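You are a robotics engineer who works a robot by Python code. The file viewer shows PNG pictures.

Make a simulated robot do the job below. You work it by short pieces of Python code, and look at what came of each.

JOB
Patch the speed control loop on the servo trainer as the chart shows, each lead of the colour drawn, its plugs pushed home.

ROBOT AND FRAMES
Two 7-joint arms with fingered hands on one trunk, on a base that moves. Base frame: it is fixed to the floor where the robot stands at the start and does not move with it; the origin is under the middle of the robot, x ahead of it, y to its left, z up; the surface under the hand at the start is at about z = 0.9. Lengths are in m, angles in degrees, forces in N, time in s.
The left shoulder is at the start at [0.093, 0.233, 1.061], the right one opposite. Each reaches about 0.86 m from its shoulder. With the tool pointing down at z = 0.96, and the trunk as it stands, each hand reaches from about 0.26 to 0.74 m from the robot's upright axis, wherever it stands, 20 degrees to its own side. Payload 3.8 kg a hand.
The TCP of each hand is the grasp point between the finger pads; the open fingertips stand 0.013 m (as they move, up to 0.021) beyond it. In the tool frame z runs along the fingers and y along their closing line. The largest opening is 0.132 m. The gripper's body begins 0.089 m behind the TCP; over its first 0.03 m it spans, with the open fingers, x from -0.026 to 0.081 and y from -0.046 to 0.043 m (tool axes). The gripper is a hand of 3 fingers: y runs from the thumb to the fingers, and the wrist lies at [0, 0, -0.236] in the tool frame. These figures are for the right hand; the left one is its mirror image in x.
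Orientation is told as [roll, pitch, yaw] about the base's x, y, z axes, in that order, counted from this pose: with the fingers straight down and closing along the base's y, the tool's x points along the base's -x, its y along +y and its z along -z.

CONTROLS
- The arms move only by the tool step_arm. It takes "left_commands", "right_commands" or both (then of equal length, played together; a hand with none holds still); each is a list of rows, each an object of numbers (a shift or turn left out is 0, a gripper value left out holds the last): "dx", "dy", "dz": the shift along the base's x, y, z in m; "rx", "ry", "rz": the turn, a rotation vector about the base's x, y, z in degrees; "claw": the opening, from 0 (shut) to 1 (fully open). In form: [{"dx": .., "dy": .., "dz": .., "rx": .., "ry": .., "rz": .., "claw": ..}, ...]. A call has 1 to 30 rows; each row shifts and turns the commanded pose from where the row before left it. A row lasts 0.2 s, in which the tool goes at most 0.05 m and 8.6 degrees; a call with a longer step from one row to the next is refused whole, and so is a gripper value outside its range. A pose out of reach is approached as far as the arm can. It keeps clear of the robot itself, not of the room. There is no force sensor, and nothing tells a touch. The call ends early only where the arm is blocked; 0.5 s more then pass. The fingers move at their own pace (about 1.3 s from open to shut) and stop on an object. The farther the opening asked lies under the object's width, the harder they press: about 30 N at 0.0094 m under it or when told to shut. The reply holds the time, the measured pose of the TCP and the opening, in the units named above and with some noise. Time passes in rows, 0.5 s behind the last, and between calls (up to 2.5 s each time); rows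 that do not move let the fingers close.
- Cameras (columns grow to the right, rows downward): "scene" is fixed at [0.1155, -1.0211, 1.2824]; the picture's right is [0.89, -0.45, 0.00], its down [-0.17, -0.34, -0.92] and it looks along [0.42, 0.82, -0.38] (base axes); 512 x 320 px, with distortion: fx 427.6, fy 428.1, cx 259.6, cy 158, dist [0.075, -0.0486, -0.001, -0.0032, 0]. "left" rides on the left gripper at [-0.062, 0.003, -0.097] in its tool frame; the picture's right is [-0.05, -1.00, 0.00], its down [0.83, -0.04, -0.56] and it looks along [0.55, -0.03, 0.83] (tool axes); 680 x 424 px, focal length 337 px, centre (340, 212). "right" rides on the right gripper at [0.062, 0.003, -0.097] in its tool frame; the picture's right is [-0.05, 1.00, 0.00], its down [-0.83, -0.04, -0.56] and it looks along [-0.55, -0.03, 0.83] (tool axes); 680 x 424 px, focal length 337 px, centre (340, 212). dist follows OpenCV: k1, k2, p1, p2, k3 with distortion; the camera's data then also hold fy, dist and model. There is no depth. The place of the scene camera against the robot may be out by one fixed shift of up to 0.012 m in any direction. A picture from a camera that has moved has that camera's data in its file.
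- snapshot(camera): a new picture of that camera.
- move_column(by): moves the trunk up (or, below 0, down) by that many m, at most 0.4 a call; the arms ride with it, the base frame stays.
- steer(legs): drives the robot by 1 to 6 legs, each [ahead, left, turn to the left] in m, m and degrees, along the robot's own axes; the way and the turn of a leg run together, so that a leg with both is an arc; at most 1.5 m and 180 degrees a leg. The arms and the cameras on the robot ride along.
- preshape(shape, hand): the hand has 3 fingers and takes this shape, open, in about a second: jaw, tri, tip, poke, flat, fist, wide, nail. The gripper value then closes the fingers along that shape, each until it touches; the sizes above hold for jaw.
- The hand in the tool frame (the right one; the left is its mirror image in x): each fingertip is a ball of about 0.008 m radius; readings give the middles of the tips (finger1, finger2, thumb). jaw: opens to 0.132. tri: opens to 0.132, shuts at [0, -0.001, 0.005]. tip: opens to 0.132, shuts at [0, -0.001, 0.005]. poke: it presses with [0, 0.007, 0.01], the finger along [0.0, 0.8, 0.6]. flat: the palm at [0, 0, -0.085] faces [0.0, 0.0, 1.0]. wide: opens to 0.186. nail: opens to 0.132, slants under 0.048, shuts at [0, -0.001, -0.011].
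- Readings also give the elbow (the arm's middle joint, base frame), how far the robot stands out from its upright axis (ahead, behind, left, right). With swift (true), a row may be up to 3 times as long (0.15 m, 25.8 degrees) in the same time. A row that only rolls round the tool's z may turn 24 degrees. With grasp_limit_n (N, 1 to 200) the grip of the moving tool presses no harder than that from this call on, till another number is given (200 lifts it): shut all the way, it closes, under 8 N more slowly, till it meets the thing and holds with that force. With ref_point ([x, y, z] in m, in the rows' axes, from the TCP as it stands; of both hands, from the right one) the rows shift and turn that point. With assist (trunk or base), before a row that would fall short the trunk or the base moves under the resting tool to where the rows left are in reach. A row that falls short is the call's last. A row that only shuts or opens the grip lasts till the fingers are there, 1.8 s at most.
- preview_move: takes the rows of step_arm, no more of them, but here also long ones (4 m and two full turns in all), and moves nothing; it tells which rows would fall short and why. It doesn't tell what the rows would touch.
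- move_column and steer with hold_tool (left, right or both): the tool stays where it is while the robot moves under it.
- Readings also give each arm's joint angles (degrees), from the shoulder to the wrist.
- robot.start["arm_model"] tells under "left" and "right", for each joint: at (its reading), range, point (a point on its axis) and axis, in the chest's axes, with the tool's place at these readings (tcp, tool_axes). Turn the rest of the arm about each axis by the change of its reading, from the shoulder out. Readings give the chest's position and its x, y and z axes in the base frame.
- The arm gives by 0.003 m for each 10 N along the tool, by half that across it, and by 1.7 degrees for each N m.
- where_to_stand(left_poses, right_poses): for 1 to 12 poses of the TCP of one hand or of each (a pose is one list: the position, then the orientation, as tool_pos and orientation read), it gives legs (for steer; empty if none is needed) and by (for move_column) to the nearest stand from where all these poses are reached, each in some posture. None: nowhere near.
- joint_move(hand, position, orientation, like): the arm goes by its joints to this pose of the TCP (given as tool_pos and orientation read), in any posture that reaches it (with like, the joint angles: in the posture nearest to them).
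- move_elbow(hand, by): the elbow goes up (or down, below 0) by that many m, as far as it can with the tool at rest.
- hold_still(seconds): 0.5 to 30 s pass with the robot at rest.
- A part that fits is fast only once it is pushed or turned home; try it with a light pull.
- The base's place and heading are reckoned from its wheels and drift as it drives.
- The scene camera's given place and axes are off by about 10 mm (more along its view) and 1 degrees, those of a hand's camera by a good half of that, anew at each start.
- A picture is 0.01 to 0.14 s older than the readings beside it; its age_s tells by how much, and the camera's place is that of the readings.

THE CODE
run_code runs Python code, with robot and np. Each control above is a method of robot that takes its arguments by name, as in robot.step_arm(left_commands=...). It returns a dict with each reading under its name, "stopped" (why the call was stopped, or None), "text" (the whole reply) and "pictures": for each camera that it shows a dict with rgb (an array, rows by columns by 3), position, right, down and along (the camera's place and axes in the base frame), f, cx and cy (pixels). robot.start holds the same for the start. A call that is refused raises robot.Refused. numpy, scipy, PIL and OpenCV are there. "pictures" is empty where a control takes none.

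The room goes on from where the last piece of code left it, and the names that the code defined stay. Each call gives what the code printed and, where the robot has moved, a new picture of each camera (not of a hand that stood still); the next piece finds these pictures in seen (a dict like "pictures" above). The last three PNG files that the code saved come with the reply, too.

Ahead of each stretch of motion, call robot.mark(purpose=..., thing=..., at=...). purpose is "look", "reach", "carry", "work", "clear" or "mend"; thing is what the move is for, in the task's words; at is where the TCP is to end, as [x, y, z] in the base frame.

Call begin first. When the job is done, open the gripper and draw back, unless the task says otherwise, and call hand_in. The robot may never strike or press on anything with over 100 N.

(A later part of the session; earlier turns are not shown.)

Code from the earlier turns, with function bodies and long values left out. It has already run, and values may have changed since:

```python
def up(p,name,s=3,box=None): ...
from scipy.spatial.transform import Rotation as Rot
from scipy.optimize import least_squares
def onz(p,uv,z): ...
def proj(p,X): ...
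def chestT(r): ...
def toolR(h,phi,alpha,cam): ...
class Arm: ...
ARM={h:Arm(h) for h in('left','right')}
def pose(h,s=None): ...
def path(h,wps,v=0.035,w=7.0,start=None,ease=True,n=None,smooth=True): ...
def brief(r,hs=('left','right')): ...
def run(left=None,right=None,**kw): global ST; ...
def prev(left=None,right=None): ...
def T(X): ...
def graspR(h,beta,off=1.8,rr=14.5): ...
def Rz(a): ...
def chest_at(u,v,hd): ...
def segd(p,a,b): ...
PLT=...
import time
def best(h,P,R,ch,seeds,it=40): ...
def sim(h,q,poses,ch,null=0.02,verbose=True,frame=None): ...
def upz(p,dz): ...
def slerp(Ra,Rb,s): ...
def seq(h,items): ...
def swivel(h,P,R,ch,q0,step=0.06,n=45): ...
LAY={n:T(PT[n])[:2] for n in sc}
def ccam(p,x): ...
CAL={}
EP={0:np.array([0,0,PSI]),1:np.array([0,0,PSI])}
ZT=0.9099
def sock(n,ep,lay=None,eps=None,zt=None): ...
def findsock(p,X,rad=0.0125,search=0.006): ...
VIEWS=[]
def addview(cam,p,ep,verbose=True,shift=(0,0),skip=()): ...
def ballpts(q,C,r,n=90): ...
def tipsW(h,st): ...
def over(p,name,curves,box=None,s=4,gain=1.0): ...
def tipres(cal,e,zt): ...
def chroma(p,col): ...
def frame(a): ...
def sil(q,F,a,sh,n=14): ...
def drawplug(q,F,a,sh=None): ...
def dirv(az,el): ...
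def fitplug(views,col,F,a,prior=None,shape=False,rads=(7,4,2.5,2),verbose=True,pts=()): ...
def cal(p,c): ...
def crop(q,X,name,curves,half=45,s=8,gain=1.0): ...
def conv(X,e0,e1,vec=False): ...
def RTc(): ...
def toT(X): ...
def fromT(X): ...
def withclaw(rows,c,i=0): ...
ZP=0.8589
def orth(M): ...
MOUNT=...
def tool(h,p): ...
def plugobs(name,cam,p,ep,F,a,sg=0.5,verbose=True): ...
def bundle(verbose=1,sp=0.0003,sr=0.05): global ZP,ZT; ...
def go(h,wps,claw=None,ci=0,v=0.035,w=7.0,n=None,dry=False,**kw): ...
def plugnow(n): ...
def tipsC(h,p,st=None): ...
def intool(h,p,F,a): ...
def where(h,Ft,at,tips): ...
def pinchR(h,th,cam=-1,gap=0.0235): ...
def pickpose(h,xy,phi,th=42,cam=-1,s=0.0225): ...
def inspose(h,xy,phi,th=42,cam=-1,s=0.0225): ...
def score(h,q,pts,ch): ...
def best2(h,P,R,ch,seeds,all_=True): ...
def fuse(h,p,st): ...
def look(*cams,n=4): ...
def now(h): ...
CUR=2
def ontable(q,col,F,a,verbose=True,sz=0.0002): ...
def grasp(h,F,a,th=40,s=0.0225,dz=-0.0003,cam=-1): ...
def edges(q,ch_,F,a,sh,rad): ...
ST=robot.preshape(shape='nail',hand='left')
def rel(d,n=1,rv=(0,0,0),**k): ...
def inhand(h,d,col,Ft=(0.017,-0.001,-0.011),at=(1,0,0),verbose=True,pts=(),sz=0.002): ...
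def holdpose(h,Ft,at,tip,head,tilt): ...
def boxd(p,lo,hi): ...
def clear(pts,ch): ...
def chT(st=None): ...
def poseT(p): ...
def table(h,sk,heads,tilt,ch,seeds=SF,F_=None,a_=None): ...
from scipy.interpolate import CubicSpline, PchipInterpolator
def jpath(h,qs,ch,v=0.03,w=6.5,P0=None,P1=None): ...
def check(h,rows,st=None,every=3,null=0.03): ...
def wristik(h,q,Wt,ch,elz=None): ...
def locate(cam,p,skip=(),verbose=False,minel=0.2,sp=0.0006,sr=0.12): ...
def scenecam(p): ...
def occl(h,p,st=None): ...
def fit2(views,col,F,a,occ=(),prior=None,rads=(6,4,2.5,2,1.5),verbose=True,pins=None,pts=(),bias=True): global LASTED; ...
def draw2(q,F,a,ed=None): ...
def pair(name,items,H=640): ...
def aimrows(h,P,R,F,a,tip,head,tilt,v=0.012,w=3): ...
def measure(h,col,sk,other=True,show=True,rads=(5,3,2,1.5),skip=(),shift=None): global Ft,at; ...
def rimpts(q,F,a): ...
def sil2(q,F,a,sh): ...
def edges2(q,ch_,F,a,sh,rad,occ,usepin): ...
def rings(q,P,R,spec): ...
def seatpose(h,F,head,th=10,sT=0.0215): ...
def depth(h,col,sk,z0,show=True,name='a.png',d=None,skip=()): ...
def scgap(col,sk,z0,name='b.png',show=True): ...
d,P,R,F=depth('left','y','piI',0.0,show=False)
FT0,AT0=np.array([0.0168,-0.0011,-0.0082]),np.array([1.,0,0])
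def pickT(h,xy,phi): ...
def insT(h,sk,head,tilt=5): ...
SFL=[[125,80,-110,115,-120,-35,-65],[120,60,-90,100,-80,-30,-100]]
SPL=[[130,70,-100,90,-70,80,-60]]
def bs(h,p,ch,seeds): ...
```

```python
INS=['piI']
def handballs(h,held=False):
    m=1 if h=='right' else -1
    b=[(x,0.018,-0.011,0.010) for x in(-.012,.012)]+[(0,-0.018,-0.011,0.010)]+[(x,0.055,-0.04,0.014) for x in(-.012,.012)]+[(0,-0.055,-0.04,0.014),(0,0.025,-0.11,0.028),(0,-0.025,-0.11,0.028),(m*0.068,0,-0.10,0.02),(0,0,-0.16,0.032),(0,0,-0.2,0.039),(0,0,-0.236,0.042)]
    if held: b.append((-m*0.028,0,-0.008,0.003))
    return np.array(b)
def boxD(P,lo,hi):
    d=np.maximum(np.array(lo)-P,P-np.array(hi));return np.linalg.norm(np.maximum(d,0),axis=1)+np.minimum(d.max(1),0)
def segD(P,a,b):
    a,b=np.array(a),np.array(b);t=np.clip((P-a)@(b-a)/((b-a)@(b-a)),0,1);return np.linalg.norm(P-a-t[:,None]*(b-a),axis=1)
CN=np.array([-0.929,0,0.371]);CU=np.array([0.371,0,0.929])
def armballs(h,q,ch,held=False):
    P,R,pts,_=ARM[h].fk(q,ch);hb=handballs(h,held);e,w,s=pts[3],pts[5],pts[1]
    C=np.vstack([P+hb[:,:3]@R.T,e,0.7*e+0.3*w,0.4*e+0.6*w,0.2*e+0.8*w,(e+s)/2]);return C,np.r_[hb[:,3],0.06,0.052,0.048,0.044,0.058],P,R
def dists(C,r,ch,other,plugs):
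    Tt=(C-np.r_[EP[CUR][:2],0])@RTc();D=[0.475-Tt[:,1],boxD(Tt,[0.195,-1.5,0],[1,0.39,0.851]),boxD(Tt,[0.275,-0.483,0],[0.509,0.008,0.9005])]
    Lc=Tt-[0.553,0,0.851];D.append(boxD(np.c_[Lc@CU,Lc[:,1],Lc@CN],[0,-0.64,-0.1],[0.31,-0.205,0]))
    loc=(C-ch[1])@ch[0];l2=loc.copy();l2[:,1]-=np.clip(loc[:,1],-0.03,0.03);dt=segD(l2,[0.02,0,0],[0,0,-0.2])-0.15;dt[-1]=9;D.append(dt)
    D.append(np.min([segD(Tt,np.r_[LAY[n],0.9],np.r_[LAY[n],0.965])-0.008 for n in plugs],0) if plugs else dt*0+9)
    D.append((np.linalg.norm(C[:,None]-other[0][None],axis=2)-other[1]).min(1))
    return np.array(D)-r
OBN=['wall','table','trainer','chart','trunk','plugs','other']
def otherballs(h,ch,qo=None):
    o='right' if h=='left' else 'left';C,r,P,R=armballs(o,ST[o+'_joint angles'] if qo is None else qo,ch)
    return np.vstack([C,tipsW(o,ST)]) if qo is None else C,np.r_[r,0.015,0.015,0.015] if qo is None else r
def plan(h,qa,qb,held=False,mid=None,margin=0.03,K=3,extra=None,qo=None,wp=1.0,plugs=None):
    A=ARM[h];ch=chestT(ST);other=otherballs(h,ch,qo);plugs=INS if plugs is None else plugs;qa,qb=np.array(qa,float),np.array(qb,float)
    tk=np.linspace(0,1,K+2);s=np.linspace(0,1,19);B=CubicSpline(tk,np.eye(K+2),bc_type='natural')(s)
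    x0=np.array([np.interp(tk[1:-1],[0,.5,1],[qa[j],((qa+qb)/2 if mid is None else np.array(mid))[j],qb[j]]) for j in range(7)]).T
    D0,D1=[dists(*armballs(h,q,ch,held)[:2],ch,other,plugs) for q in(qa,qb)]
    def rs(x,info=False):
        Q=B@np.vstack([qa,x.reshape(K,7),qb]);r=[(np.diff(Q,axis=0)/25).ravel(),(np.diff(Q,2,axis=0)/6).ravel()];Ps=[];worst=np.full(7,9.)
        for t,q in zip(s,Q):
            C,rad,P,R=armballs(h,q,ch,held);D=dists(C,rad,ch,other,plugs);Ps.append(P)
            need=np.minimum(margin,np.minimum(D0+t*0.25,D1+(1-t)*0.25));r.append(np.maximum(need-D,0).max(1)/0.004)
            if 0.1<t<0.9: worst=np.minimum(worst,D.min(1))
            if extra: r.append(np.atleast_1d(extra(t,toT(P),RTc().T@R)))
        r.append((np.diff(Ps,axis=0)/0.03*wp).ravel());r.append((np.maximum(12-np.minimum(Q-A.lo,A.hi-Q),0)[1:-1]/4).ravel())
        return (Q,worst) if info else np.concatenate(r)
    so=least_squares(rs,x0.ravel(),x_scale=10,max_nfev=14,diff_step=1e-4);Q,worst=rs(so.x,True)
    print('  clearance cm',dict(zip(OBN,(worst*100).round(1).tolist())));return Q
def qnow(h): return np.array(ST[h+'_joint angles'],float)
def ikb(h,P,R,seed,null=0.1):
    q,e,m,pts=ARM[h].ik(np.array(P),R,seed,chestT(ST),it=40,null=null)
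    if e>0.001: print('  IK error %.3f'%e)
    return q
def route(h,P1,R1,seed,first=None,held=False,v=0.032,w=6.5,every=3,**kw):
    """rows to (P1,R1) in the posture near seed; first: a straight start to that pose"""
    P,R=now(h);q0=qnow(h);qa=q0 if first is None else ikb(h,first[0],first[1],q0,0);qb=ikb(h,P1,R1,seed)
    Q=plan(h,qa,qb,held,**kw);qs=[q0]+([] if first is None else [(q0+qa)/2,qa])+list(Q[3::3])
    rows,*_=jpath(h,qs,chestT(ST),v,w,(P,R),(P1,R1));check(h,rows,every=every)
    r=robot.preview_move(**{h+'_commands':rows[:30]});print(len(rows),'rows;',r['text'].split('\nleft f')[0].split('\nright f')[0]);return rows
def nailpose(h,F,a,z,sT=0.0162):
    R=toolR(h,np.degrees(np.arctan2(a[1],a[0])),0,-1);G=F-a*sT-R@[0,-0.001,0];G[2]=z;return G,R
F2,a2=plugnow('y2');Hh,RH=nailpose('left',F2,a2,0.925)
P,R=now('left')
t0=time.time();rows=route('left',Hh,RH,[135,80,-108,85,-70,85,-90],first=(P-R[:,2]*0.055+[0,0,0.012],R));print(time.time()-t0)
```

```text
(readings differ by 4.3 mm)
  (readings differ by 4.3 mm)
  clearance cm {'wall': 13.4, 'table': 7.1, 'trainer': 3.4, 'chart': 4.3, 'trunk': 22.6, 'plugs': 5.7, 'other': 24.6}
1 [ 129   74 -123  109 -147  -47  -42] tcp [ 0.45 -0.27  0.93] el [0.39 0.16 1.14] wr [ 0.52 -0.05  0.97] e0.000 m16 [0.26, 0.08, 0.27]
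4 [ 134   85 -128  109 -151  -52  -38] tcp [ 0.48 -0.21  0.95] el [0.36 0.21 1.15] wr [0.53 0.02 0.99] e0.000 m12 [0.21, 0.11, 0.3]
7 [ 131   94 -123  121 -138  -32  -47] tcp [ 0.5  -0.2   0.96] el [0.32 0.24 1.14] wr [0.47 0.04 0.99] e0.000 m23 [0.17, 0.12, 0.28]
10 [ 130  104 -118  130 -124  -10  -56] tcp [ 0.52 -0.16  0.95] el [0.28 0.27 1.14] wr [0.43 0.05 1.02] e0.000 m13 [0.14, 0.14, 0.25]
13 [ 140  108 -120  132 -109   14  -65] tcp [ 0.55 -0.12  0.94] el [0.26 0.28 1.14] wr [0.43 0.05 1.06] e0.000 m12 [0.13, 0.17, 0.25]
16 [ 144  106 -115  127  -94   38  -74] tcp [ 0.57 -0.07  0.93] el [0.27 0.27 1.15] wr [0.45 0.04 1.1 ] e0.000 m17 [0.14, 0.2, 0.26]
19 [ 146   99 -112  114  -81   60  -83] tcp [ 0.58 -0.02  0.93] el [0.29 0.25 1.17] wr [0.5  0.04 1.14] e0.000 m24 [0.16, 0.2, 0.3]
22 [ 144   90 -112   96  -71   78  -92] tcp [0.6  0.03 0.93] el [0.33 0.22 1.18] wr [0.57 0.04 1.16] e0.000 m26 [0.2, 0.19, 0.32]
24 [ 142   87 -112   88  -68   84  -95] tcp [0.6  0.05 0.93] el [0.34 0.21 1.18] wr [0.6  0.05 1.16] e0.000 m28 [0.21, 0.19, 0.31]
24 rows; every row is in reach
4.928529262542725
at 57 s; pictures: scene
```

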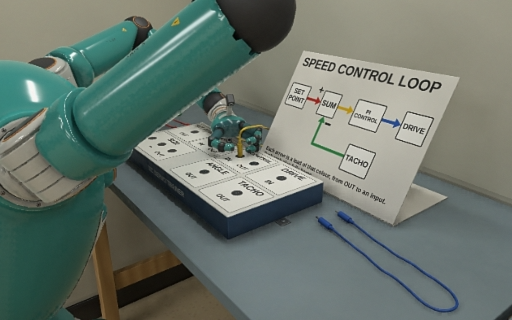

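```python
def fuse(h,p,st):
    P1,R1=tool(h,p);P2,R2=pose(h,st)
    if np.linalg.norm(P1-P2)>0.006: print('  (readings differ by %.1f mm)'%(np.linalg.norm(P1-P2)*1000));return p
    P=(P1+P2)/2;R=slerp(R1,R2,0.5);q=dict(p);q['position']=P+R@MOUNT[h][0];q['right'],q['down'],q['along']=(R@MOUNT[h][1]).T;return q
CORDS=[[(0.46,-0.265,0.985),(0.56,-0.2,0.975),(0.66,-0.13,0.88)]]
_dists=dists
def dists(C,r,ch,other,plugs):
    D=_dists(C,r,ch,other,plugs);Tt=(C-np.r_[EP[CUR][:2],0])@RTc()
    for c in CORDS:
        for a_,b_ in zip(c[:-1],c[1:]): D[5]=np.minimum(D[5],segD(Tt,a_,b_)-0.005-r)
    return D
rows=route('left',Hh,RH,[135,80,-108,85,-70,85,-90],first=(P+fromT([0,0.055,0.012])-fromT([0,0,0]),R),margin=0.045)
```

```text
clearance cm {'wall': 12.1, 'table': 4.2, 'trainer': 4.1, 'chart': 8.7, 'trunk': 23.1, 'plugs': 5.7, 'other': 27.2}
1 [ 129   74 -123  109 -147  -47  -43] tcp [ 0.45 -0.27  0.92] el [0.39 0.16 1.14] wr [ 0.52 -0.05  0.97] e0.000 m16 [0.26, 0.07, 0.27]
4 [ 134   88 -130  112 -155  -52  -36] tcp [ 0.46 -0.19  0.94] el [0.34 0.22 1.15] wr [0.51 0.04 0.98] e0.000 m9 [0.2, 0.12, 0.29]
7 [ 138  102 -131  117 -152  -43  -29] tcp [ 0.49 -0.14  0.97] el [0.28 0.27 1.14] wr [0.48 0.09 1.  ] e0.000 m11 [0.15, 0.15, 0.3]
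10 [ 137  110 -128  122 -146  -30  -22] tcp [ 0.53 -0.11  0.98] el [0.25 0.29 1.13] wr [0.45 0.11 1.01] e0.000 m18 [0.13, 0.15, 0.3]
13 [ 137  112 -125  125 -134  -14  -18] tcp [ 0.56 -0.09  0.98] el [0.24 0.29 1.13] wr [0.44 0.1  1.02] e0.000 m19 [0.12, 0.16, 0.29]
16 [ 138  108 -121  126 -122    5  -14] tcp [ 0.59 -0.09  0.95] el [0.25 0.28 1.14] wr [0.45 0.08 1.04] e0.000 m18 [0.13, 0.17, 0.28]
19 [ 141  101 -119  124 -108   25  -14] tcp [ 0.6  -0.08  0.92] el [0.28 0.26 1.15] wr [0.47 0.04 1.07] e0.000 m20 [0.15, 0.17, 0.28]
22 [ 144   95 -117  115  -92   46  -24] tcp [ 0.61 -0.05  0.91] el [0.31 0.24 1.17] wr [0.5  0.02 1.11] e0.000 m26 [0.18, 0.19, 0.29]
25 [ 144   90 -114  102  -76   64  -49] tcp [ 0.61 -0.01  0.92] el [0.33 0.22 1.18] wr [0.55 0.02 1.14] e0.000 m25 [0.2, 0.19, 0.31]
28 [ 143   88 -112   94  -70   75  -73] tcp [0.61 0.02 0.93] el [0.34 0.21 1.18] wr [0.58 0.04 1.16] e0.000 m27 [0.2, 0.19, 0.31]
31 [ 141   87 -110   89  -69   84  -92] tcp [0.6  0.05 0.93] el [0.34 0.21 1.18] wr [0.6  0.05 1.16] e0.000 m29 [0.21, 0.18, 0.31]
32 [ 140   87 -110   88  -69   85  -95] tcp [0.6  0.05 0.93] el [0.34 0.21 1.18] wr [0.6  0.05 1.16] e0.000 m29 [0.21, 0.18, 0.31]
32 rows; every row is in reach
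at 57 s; pictures: scene
```

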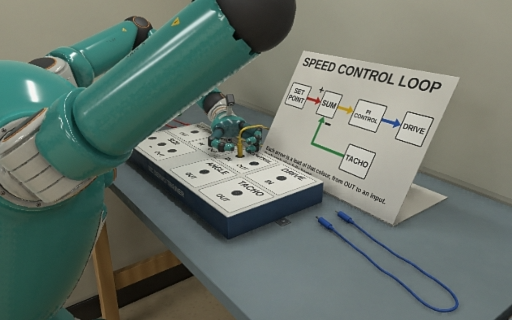

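```python
Hh,RH=nailpose('left',F2,a2,0.935)
rows=route('left',Hh,RH,[135,80,-108,85,-70,85,-90],first=(P+fromT([-0.005,0.07,0.02])-fromT([0,0,0]),R),margin=0.028,wp=0.8,extra=lambda t,P,R:[max(0,0.93+0.06*np.sin(np.pi*t)-P[2])/0.01])
```

```text
clearance cm {'wall': 12.3, 'table': 8.7, 'trainer': 3.7, 'chart': 6.9, 'trunk': 21.1, 'plugs': 3.9, 'other': 25.2}
1 [ 129   74 -123  109 -147  -47  -43] tcp [ 0.45 -0.27  0.93] el [0.39 0.16 1.14] wr [ 0.52 -0.05  0.97] e0.000 m16 [0.26, 0.07, 0.27]
4 [ 134   89 -130  114 -154  -51  -38] tcp [ 0.45 -0.19  0.95] el [0.34 0.22 1.15] wr [0.5  0.03 0.98] e0.000 m9 [0.19, 0.12, 0.29]
7 [ 133   99 -126  123 -142  -35  -46] tcp [ 0.48 -0.18  0.96] el [0.3  0.26 1.14] wr [0.46 0.06 0.99] e0.000 m21 [0.16, 0.13, 0.28]
10 [ 133  108 -120  130 -127  -14  -55] tcp [ 0.52 -0.14  0.98] el [0.25 0.28 1.14] wr [0.43 0.07 1.02] e0.000 m13 [0.13, 0.16, 0.26]
13 [ 136  112 -111  132 -111   12  -64] tcp [ 0.56 -0.1   0.99] el [0.24 0.29 1.14] wr [0.42 0.06 1.08] e0.000 m11 [0.12, 0.19, 0.25]
16 [ 140  109 -105  127  -95   38  -74] tcp [ 0.58 -0.06  0.98] el [0.25 0.28 1.15] wr [0.44 0.06 1.13] e0.000 m17 [0.13, 0.2, 0.27]
19 [ 141  103 -102  115  -84   59  -82] tcp [ 0.6  -0.02  0.97] el [0.28 0.26 1.16] wr [0.49 0.05 1.17] e0.000 m28 [0.15, 0.2, 0.3]
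22 [ 140   94 -103  100  -75   77  -89] tcp [0.6  0.03 0.95] el [0.32 0.23 1.17] wr [0.55 0.05 1.18] e0.000 m30 [0.18, 0.19, 0.32]
25 [ 138   87 -104   87  -70   88  -94] tcp [0.6  0.05 0.94] el [0.34 0.21 1.17] wr [0.6  0.05 1.17] e0.000 m27 [0.21, 0.18, 0.31]
25 rows; every row is in reach
at 57 s; pictures: scene
```

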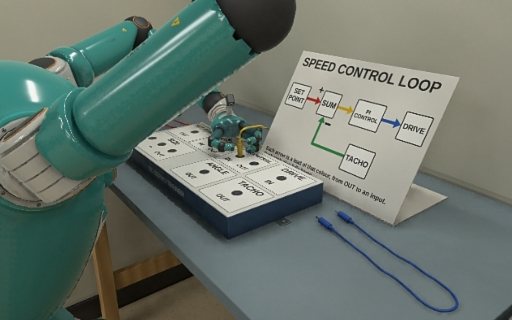

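```python
robot.mark(purpose='reach',thing='yellow lead, second plug',at=[float(Hh[0]),float(Hh[1]),0.849])
run(left=withclaw(rows,0.16,10))
V21=look('left','right','scene');up(V21['scene'],'a.png',6,(110,50,330,200));up(V21['right'],'b.png',4,(380,60,680,300))
```

```text
t 62.1 stopped None chest [0.0699, -0.2178, 1.048] base [0.0224, -0.2135, -2.1]
left [0.5808, 0.1444, 0.9351] [-0.3, 0.2, -32.1] w 0.0198 tips [[-0.0121, 0.0175, -0.0107], [0.0121, 0.0187, -0.0105], [-0.0001, -0.0206, -0.0117]] q [127.1, 87.4, -89.2, 87.0, -73.4, 93.0, -93.4] elbow [0.3089, 0.2627, 1.1487]
at 62 s; pictures: scene, left, a.png, b.png
```

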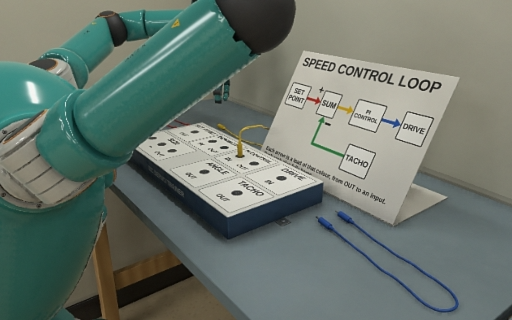

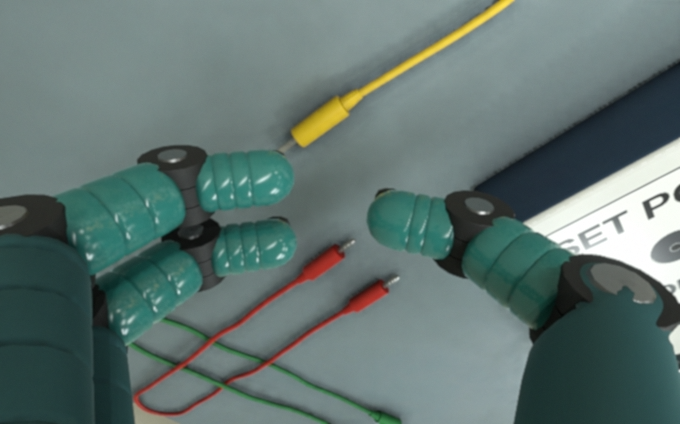

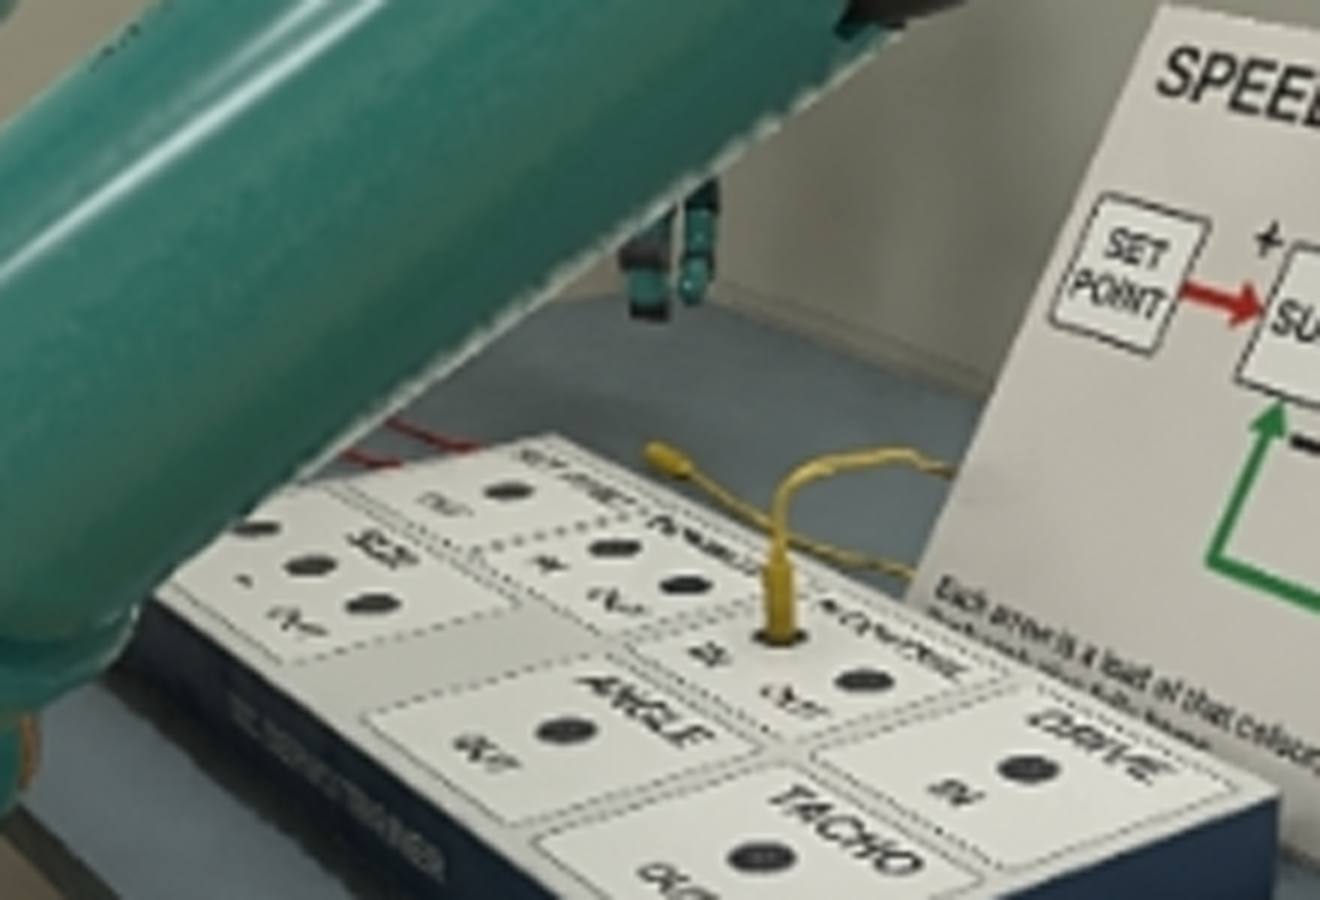

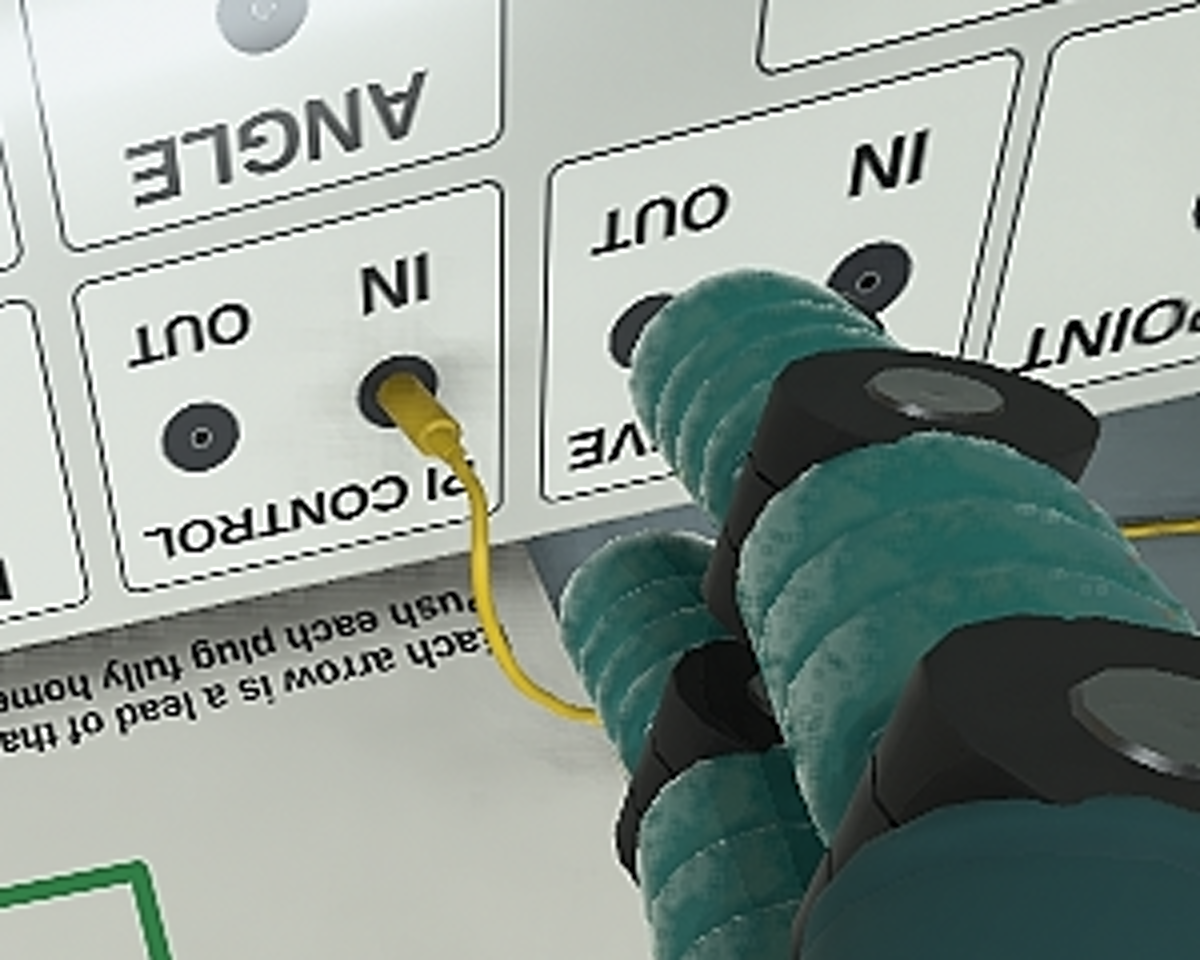

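```python
def lying(h,d,col,F,a,show=True,rads=(8,5,3,2,1.5)):
    q=cal(d[h],h)
    F,a=fit2([q],col,F,a,occl(h,d[h],d['st']),prior=lambda F,a:[a[2]/0.001,(F[2]-ZP)/0.00005],rads=rads,verbose=False,pins=[False])
    P,R=tool(h,d[h]);print('plug F',F,'az %.1f'%np.degrees(np.arctan2(a[1],a[0])),'n',int((LASTED[0][2]>0).sum()),'in tool',(R.T@(F-P)*1000).round(1),(R.T@a).round(3))
    if show: pair('a.png',[(q,F-a*.014,draw2(q,F,a,LASTED[0]),0.036*337/np.linalg.norm(F-q['position']))],600)
    return F,a
def guess(q,uvF,uvB):
    F,B=onz(q,uvF,ZP),onz(q,uvB,ZP);return F,(F-B)/np.linalg.norm(F-B)
F2,a2=lying('left',V21,'y',*guess(cal(V21['left'],'left'),(297,138),(343,105)))
G,RG=nailpose('left',F2,a2,0.8585);P,R=now('left')
rows=go('left',[(G+[0,0,0.02],slerp(R,RG,0.97)),(G,RG)],v=0.014,w=7,dry=True);check('left',rows,every=4);prev(left=rows);
```

```text
plug F [0.5817 0.1655 0.8572] az 96.7 n 48 in tool [10.7 17.9 77.9] [ 0.627  0.779 -0.003]
1 [127  87 -89  87 -74  93 -96] tcp [0.6  0.05 0.93] el [0.35 0.21 1.15] wr [0.6  0.05 1.17] e0.000 m22 [0.2, 0.17, 0.32]
5 [ 123   88  -89   88  -75   89 -120] tcp [0.6  0.05 0.91] el [0.35 0.22 1.14] wr [0.6  0.05 1.14] e0.000 m25 [0.2, 0.16, 0.32]
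9 [ 119   87  -89   89  -76   85 -143] tcp [0.6  0.05 0.87] el [0.35 0.22 1.13] wr [0.6  0.05 1.11] e0.000 m28 [0.2, 0.16, 0.32]
11 [ 118   87  -89   90  -77   83 -144] tcp [0.6  0.05 0.86] el [0.35 0.22 1.12] wr [0.6  0.05 1.1 ] e0.000 m27 [0.2, 0.16, 0.32]
11 rows: every row is in reach
left fingertips at the last pose, as now bent (base frame): [[0.604, 0.14, 0.87], [0.602, 0.164, 0.87], [0.565, 0.147, 0.871]]
at 62 s; pictures: scene, a.png
```

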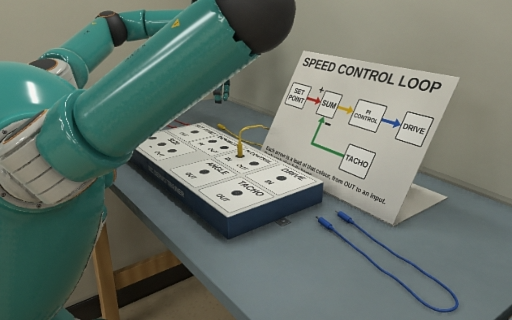

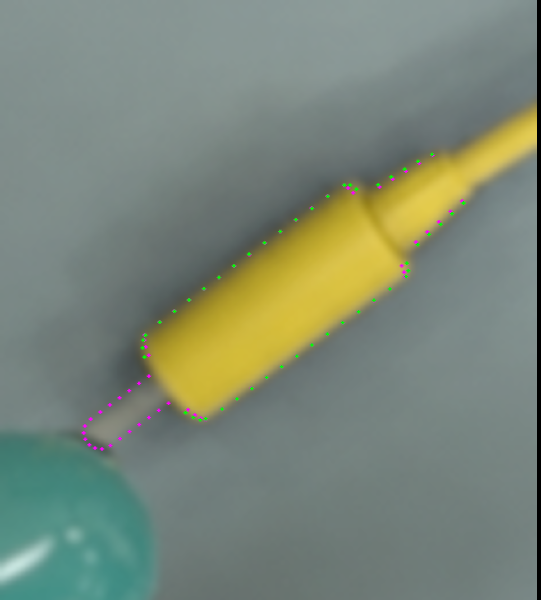

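```python
run(left=rows)
d=look('left');F2,a2=lying('left',d,'y',F2,a2)
```

```text
t 64.7 stopped None chest [0.0699, -0.2178, 1.0482] base [0.0224, -0.2135, -2.1]
left [0.5852, 0.1492, 0.8596] [0.2, -0.2, -82.9] w 0.0198 tips [[-0.0121, 0.0175, -0.0107], [0.0121, 0.0187, -0.0105], [-0.0001, -0.0206, -0.0117]] q [117.2, 87.2, -88.9, 89.7, -76.7, 82.9, -143.7] elbow [0.3112, 0.2703, 1.123]
plug F [0.5823 0.1646 0.8572] az 96.6 n 46 in tool [16.1 -2.3  1.4] [ 1.     0.009 -0.005]
at 65 s; pictures: scene, left, a.png
```

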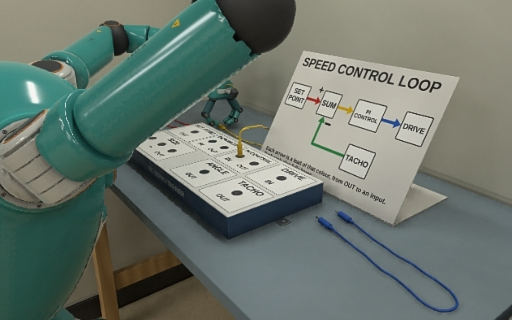

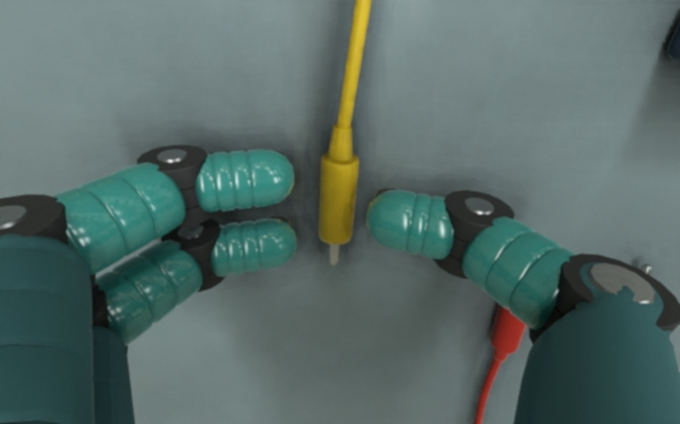

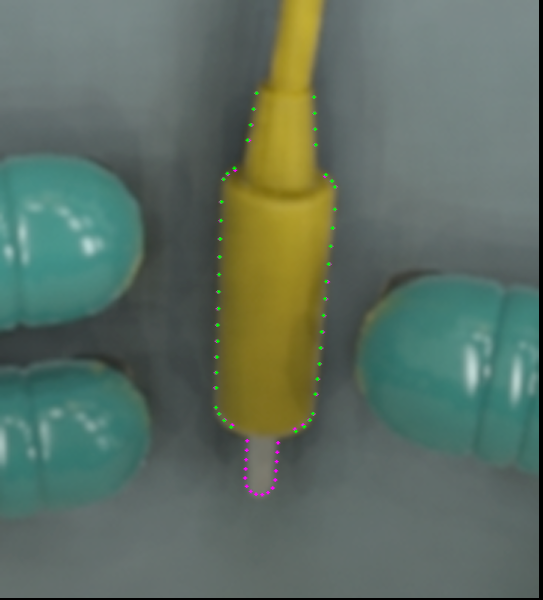

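```python
def takeup(h,d,F,a,z=0.8462,sT=0.0168,lift=True):
    G,RG=nailpose(h,F,a,z,sT);P,R=tool(h,d[h]);dv=G-P;rv=Rot.from_matrix(RG@R.T).as_rotvec(degrees=True)
    run(**{h:rel([dv[0],dv[1],dv[2]*0.45],1,rv)+rel([0,0,dv[2]*0.35])+rel([0,0,dv[2]*0.2])})
    run(**{h:[{'claw':0.0}]},grasp_limit_n=5)
    d1=look(h);up(d1[h],'b.png',4,(240,120,440,300));return d1
d1=takeup('left',d,F2,a2)
```

```text
t 65.6 stopped None chest [0.0698, -0.2178, 1.0483] base [0.0224, -0.2135, -2.1]
left [0.585, 0.1486, 0.8477] [0.0, 0.1, -83.6] w 0.0199 tips [[-0.0121, 0.0175, -0.0107], [0.0121, 0.0187, -0.0105], [-0.0001, -0.0206, -0.0117]] q [116.0, 87.0, -89.2, 90.4, -77.6, 81.8, -143.8] elbow [0.3131, 0.2701, 1.1193]
t 66.3 stopped None chest [0.0698, -0.2179, 1.0483] base [0.0224, -0.2136, -2.1]
left [0.5849, 0.1483, 0.8477] [0.0, 0.1, -83.6] w 0.01 tips [[-0.0116, 0.0121, -0.0112], [0.0117, 0.0119, -0.0114], [0.0, -0.014, -0.0123]] q [116.0, 87.0, -89.2, 90.4, -77.5, 81.8, -143.8] elbow [0.3131, 0.2701, 1.1193]
at 66 s; pictures: scene, left, b.png
```

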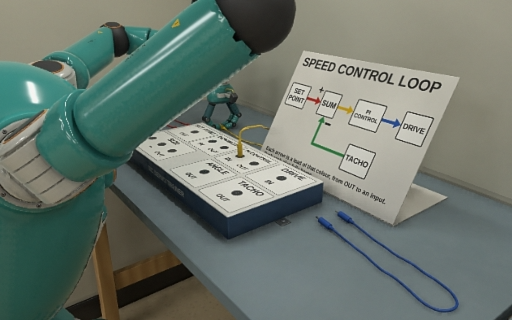

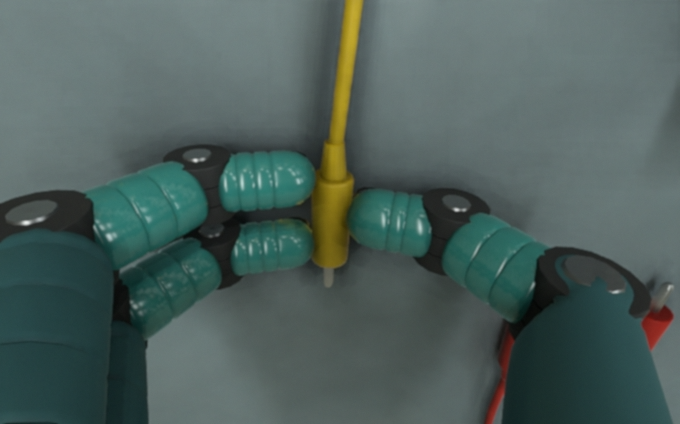

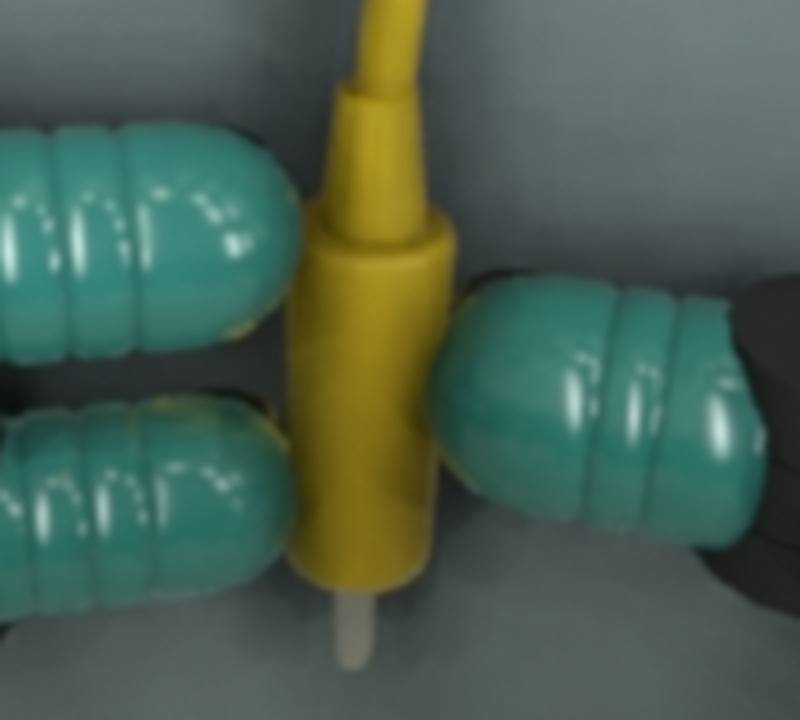

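```python
robot.mark(purpose='carry',thing='yellow lead, second plug to SUM OUT',at=(sock('sumO',CUR)+[0,0,0.03]).tolist())
LIFT=[0.005,0.008,0.010,0.016,0.022,0.022,0.014,0.006]
run(left=[{'dz':z} for z in LIFT])
SFR=[[125,80,-110,115,60,35,-65],[125,80,-110,115,120,35,65],[125,80,-110,115,60,35,65],[125,80,-110,115,120,35,-65]];SPR=[[130,70,-100,90,110,-80,60],[130,70,-100,90,110,-80,-90]]
for st in[(-0.13,-0.19,0),(-0.13,-0.25,0),(-0.13,-0.22,-6),(-0.13,-0.2,-12),(-0.15,-0.25,-4)]:
    ch=chest_at(*st)
    print(st,{n:bs('left',pickT('left',*PLT[n]),ch,SPL) for n in('g1','r1','r2')},{n:[bs('left',insT('left',n,a),ch,SFL) for a in(-100,-90,-75)] for n in('sumO','sum-','sum+','set','tac')})
    print('     R',{n:bs('right',pickT('right',*PLT[n]),ch,SPR) for n in('b1','b2')},{n:[round(best2('right',*insT('right',n,a),ch,SFR)[0]) for a in(60,75,90,105)] for n in('piO','drv')})
b=best2('right',*insT('right','piO',90),chest_at(-0.13,-0.22,-6),SFR);print(b);print(best2('right',*pickT('right',*PLT['b1']),chest_at(-0.13,-0.22,-6),SPR))
```

```text
t 68.4 stopped None chest [0.0679, -0.2182, 1.0503] base [0.0224, -0.2135, -2.1]
left [0.5847, 0.1499, 0.9507] [0.0, 0.1, -83.6] w 0.0072 tips [[-0.0115, 0.0114, -0.0116], [0.0117, 0.0111, -0.011], [0.0, -0.013, -0.0117]] q [124.2, 87.0, -84.1, 85.6, -74.9, 95.7, -145.2] elbow [0.3117, 0.2614, 1.1483]
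(-0.13, -0.19, 0) {'g1': 34, 'r1': 39, 'r2': 37} {'sumO': [20, 25, 19], 'sum-': [15, 19, 21], 'sum+': [12, 14, 23], 'set': [18, 20, 27], 'tac': [30, 30, 31]}
     R {'b1': 27, 'b2': 18} {'piO': [34, 34, 27, 23], 'drv': [39, 28, 25, 13]}
(-0.13, -0.25, 0) {'g1': 36, 'r1': 38, 'r2': 36} {'sumO': [15, 19, 21], 'sum-': [12, 14, 23], 'sum+': [8, 10, 15], 'set': [17, 18, 22], 'tac': [30, 31, 30]}
     R {'b1': 34, 'b2': 26} {'piO': [31, 39, 29, 24], 'drv': [36, 32, 25, 21]}
(-0.13, -0.22, -6) {'g1': 27, 'r1': 38, 'r2': 37} {'sumO': [16, 21, 15], 'sum-': [11, 13, 18], 'sum+': [7, 8, 19], 'set': [15, 16, 24], 'tac': [31, 31, 28]}
     R {'b1': 29, 'b2': 19} {'piO': [38, 35, 26, 21], 'drv': [41, 29, 24, 12]}
(-0.13, -0.2, -12) {'g1': 18, 'r1': 38, 'r2': 38} {'sumO': [15, 21, 12], 'sum-': [8, 12, 16], 'sum+': [3, 9, 20], 'set': [14, 15, 23], 'tac': [30, 30, 25]}
     R {'b1': 23, 'b2': 11} {'piO': [44, 31, 23, 15], 'drv': [37, 27, 21, -99]}
(-0.15, -0.25, -4) {'g1': 33, 'r1': 38, 'r2': 35} {'sumO': [14, 19, 22], 'sum-': [10, 14, 21], 'sum+': [8, 10, 14], 'set': [17, 18, 21], 'tac': [30, 30, 30]}
     R {'b1': 30, 'b2': 20} {'piO': [40, 36, 26, 20], 'drv': [42, 30, 24, 13]}
(np.float64(26.29392927640677), array([ 121.5025,   57.9542, -119.0204,   73.5989,   35.1124,   66.3872,  145.7061]), array([ 0.2067, -0.6337,  1.097 ]))
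(np.float64(28.6872488223334), array([ 118.1145,   67.9809,  -86.7946,   78.4968,  101.6805,  -84.3818, -143.3128]), array([ 0.1737, -0.6739,  1.108 ]))
at 68 s; pictures: scene, left
```

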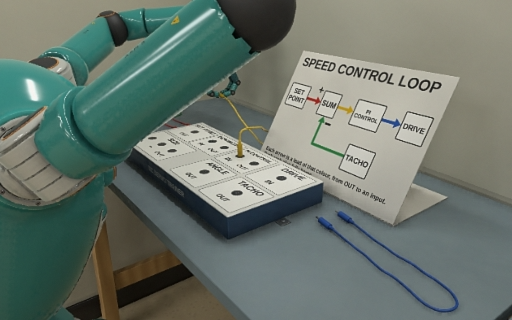

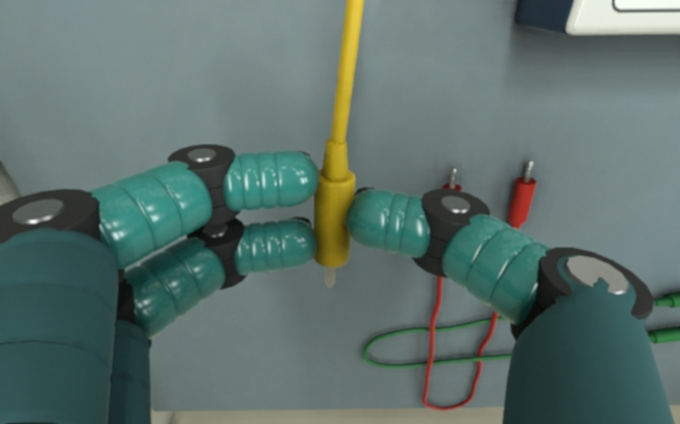

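```python
P,R=now('left');hd=np.degrees(EP[CUR][2])
Rm=toolR('left',-62+hd,25,1);Pm=fromT([0.47,-0.04,0.995])
rows=go('left',[(Pm,Rm)],v=0.028,w=6,dry=True);qm=check('left',rows,every=3)
b=toT(np.r_[ST['robot x, y, heading'][:2],0]);hT=np.degrees(np.arctan2(chT()[0][1,0],chT()[0][0,0]));print(b,hT)
leg=Rz(-hT/2)@(np.array([-0.13,-0.215,0])-b)
leg=Rz(-hT-(0-hT)/2)@(np.array([-0.13,-0.215,0])-b);print(leg)
print(ARM['left'].ik(toT(Pm),RTc().T@Rm,qm,chest_at(-0.13,-0.215,0),null=0.03)[:3])
prev(left=rows);
```

```text
1 [ 124   88  -84   88  -74   95 -143] tcp [0.59 0.05 0.95] el [0.34 0.22 1.15] wr [0.59 0.05 1.19] e0.000 m20 [0.2, 0.17, 0.32]
4 [ 125   97  -81  103  -68   87 -123] tcp [0.54 0.01 0.97] el [0.31 0.25 1.15] wr [0.53 0.05 1.2 ] e0.000 m27 [0.17, 0.18, 0.32]
7 [ 127  106  -78  120  -64   77 -102] tcp [ 0.49 -0.03  0.99] el [0.26 0.28 1.15] wr [0.45 0.05 1.21] e0.000 m24 [0.14, 0.2, 0.29]
9 [128 109 -77 126 -64  73 -94] tcp [ 0.47 -0.04  0.99] el [0.25 0.28 1.15] wr [0.42 0.05 1.21] e0.000 m18 [0.13, 0.2, 0.27]
[-0.015  -0.2085  0.    ] -11.817999274731639
[-0.1138 -0.0184  0.    ]
(array([ 126.4485,   74.418 ,  -77.2666,   88.3327,  -66.251 ,   76.0169, -108.6782]), np.float64(5.704550653173748e-16), np.float64(38.98309670199578))
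9 rows: every row is in reach
left fingertips at the last pose, as now bent (base frame): [[0.483, 0.036, 1.009], [0.469, 0.053, 0.999], [0.457, 0.03, 1.005]]
at 68 s; pictures: scene
```

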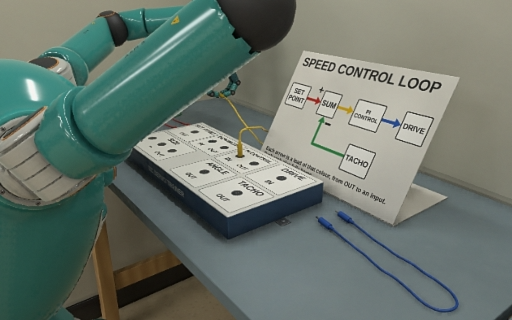

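```python
run(left=rows)
ST=robot.steer(legs=[[float(leg[0]),float(leg[1]),11.8]],hold_tool='left');brief(ST)
EP[3]=EP[2].copy();CUR=3
V22=look('left','right')
def views(d,cams,search=0.008):
    for c in cams:
        q=cal(d[c],c);o={}
        for n in LAY:
            X=sock(n,CUR);uv=proj(q,X);dd=X-q['position']
            if n in INS or dd@q['along']<0.03 or not(0<uv[0]<680 and 0<uv[1]<424) or -dd[2]/np.linalg.norm(dd)<0.25: continue
            r=findsock(q,X,0.0109,search)
            if r is not None and abs(r[1]-10.95)<0.5: o[n]=r[0];print('  ',c,n,((r[3]-X)[:2]*1000).round(1),round(r[1],2),r[2])
        if o: VIEWS.append(dict(cam=c,p={k:v for k,v in d[c].items() if k!='rgb'},ep=CUR,o=o))
views(V22,('left','right'));bundle(1)
```

```text
t 70.7 stopped None chest [0.0679, -0.2182, 1.0503] base [0.0224, -0.2135, -2.1]
left [0.4697, 0.0323, 0.9952] [0.2, -25.0, -52.3] w 0.0072 tips [[-0.0115, 0.0114, -0.0116], [0.0117, 0.0111, -0.011], [0.0, -0.013, -0.0117]] q [125.6, 109.3, -74.6, 126.0, -63.8, 72.9, -93.5] elbow [0.194, 0.3138, 1.153]
t 73.8 stopped None chest [-0.0441, -0.2348, 1.0482] base [-0.0898, -0.2416, 9.1]
left [0.4719, 0.0274, 0.9934] [0.2, -24.9, -52.5] w 0.0072 tips [[-0.0115, 0.0114, -0.0116], [0.0117, 0.0111, -0.011], [0.0, -0.013, -0.0117]] q [127.8, 75.7, -79.7, 89.6, -65.5, 74.7, -108.7] elbow [0.153, 0.2476, 1.1564]
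right [0.2766, -0.3036, 1.1638] [0.1, 0.0, 9.2] w 0.1317 tips [[0.0126, 0.0746, 0.0053], [-0.0122, 0.0736, 0.0053], [0.0002, -0.0743, 0.004]] q [151.6, 64.6, -63.3, 101.6, 134.1, -115.2, -4.5] elbow [0.2778, -0.5673, 1.2535]
   left sum- [ 0.8 -3.7] 10.73 60
   left sumO [ 0.5 -3.7] 10.7 60
   left dI [ 0.8 -4.6] 10.81 60
   right sumO [ 0.6 -3.4] 11.02 60
   right dI [ 1.2 -4.3] 11.06 55
   right dO [ 0.7 -4.4] 11.07 52
   right piO [-0.4 -5. ] 11.08 58
   right drv [-1.2 -5.3] 11.07 56
   right ang [-0.5 -4. ] 11.04 60
   right tac [-1.5 -4.4] 11.06 58
left [2.4 4.6 6.2] [0.56 0.31 0.25] sd [0.4 0.4 0.5]
right [3.7 1.2 8.5] [0.05 0.08 0.06] sd [0.8 0.7 0.7]
cost 31.8 ZT 0.9005 +- 0.0006 ZP 0.8572 +- 0.0006 {0: (array([ 0.0007, -0.0038]), 9.92), 1: (array([ 0.004, -0.004]), 9.32), 2: (array([ 0.0016, -0.0057]), 9.83), 3: (array([ 0.0028, -0.0066]), 9.37)}
at 74 s; pictures: scene, right, left
```

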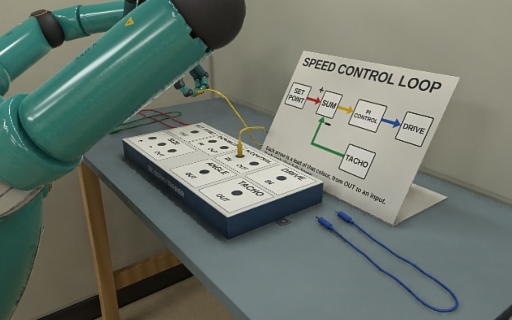

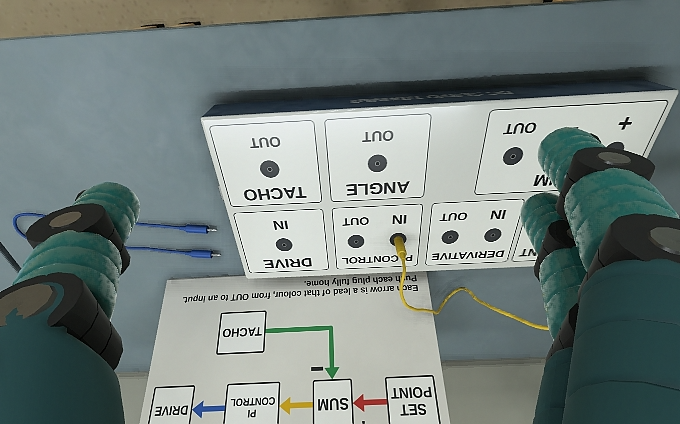

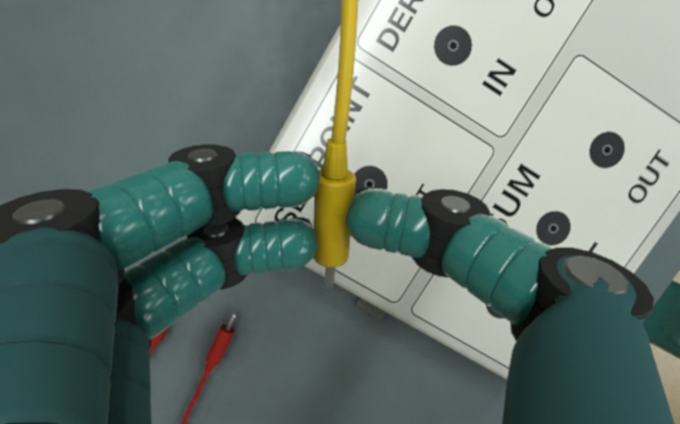

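```python
hd=np.degrees(EP[CUR][2])
RV=toolR('right',30+hd+180,0,1);PV=fromT([0.205,-0.31,1.085])
def camat(h,P,R):
    q=dict(f=336.8,cx=340.,cy=212.,position=P+R@MOUNT[h][0]);q['right'],q['down'],q['along']=(R@MOUNT[h][1]).T;return ccam(q,CAL[h])
qv=camat('right',PV,RV)
for n in('sumO','sum-','sum+','set','tac'): print(n,proj(qv,sock(n,CUR)+np.array([[0,0,0],[0,0,0.06]])).round().ravel())
rrows=go('right',[(PV,RV)],v=0.02,w=4,dry=True);qr_=check('right',rrows,every=10)
Ft,at=FT0.copy(),AT0.copy()
Hh,RH=holdpose('left',Ft,at,sock('sumO',CUR)+[0,0,0.018],-85,5)
CORDS=[]
rows=route('left',Hh,RH,[125,80,-110,115,-120,-35,-65],held=True,v=0.028,w=6,qo=qr_,extra=lambda t,P,R:[max(0,0.95+0.03*np.sin(np.pi*t)-P[2])/0.01])
prev(left=rows,right=rrows+[{}]*(len(rows)-len(rrows)));
```

```text
sumO [418. 262. 431. 305.]
sum- [459. 278. 477. 322.]
sum+ [497. 294. 520. 338.]
set [427. 342. 438. 387.]
tac [155. 154. 118. 188.]
1 [ 151   65  -63  102  134 -115   -5] tcp [ 0.22 -0.34  1.16] el [ 0.18 -0.6   1.25] wr [ 0.22 -0.34  1.4 ] e0.000 m0 [0.76, 0.27, 0.25]
10 [ 143   63  -61  116  130 -105  -26] tcp [ 0.2  -0.31  1.08] el [ 0.2  -0.59  1.22] wr [ 0.2  -0.31  1.32] e0.000 m9 [0.73, 0.25, 0.2]
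  clearance cm {'wall': 11.9, 'table': 8.8, 'trainer': 3.8, 'chart': 18.8, 'trunk': 21.0, 'plugs': 13.7, 'other': 19.9}
1 [ 128   77  -80   92  -67   72 -107] tcp [ 0.47 -0.05  0.99] el [0.19 0.23 1.15] wr [0.41 0.04 1.2 ] e0.000 m42 [0.18, 0.22, 0.3]
4 [124  86 -79 113 -80  52 -93] tcp [ 0.45 -0.07  0.99] el [0.15 0.27 1.15] wr [0.34 0.04 1.16] e0.000 m30 [0.15, 0.23, 0.27]
7 [116  93 -79 126 -94  28 -81] tcp [ 0.42 -0.1   0.98] el [0.12 0.29 1.13] wr [0.29 0.05 1.11] e0.000 m17 [0.12, 0.2, 0.24]
10 [108  96 -82 130 -86   4 -93] tcp [ 0.39 -0.12  0.98] el [0.1  0.3  1.12] wr [0.28 0.07 1.05] e0.000 m13 [0.11, 0.17, 0.23]
13 [  57   78  -27  124  -45   22 -146] tcp [ 0.36 -0.15  0.97] el [0.1  0.3  0.97] wr [0.29 0.08 1.  ] e0.000 m20 [0.11, 0.08, 0.25]
16 [  53   67  -22  117  -41   39 -156] tcp [ 0.34 -0.15  0.95] el [0.1  0.28 0.92] wr [0.32 0.08 0.97] e0.000 m16 [0.13, 0.03, 0.27]
16 rows; every row is in reach
16 rows: every row is in reach
left fingertips at the last pose, as now bent (base frame): [[0.368, -0.092, 0.961], [0.368, -0.09, 0.937], [0.344, -0.096, 0.949]]
right fingertips at the last pose, as now bent (base frame): [[0.198, -0.23, 1.08], [0.217, -0.215, 1.08], [0.302, -0.338, 1.081]]
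at 74 s; pictures: scene
```

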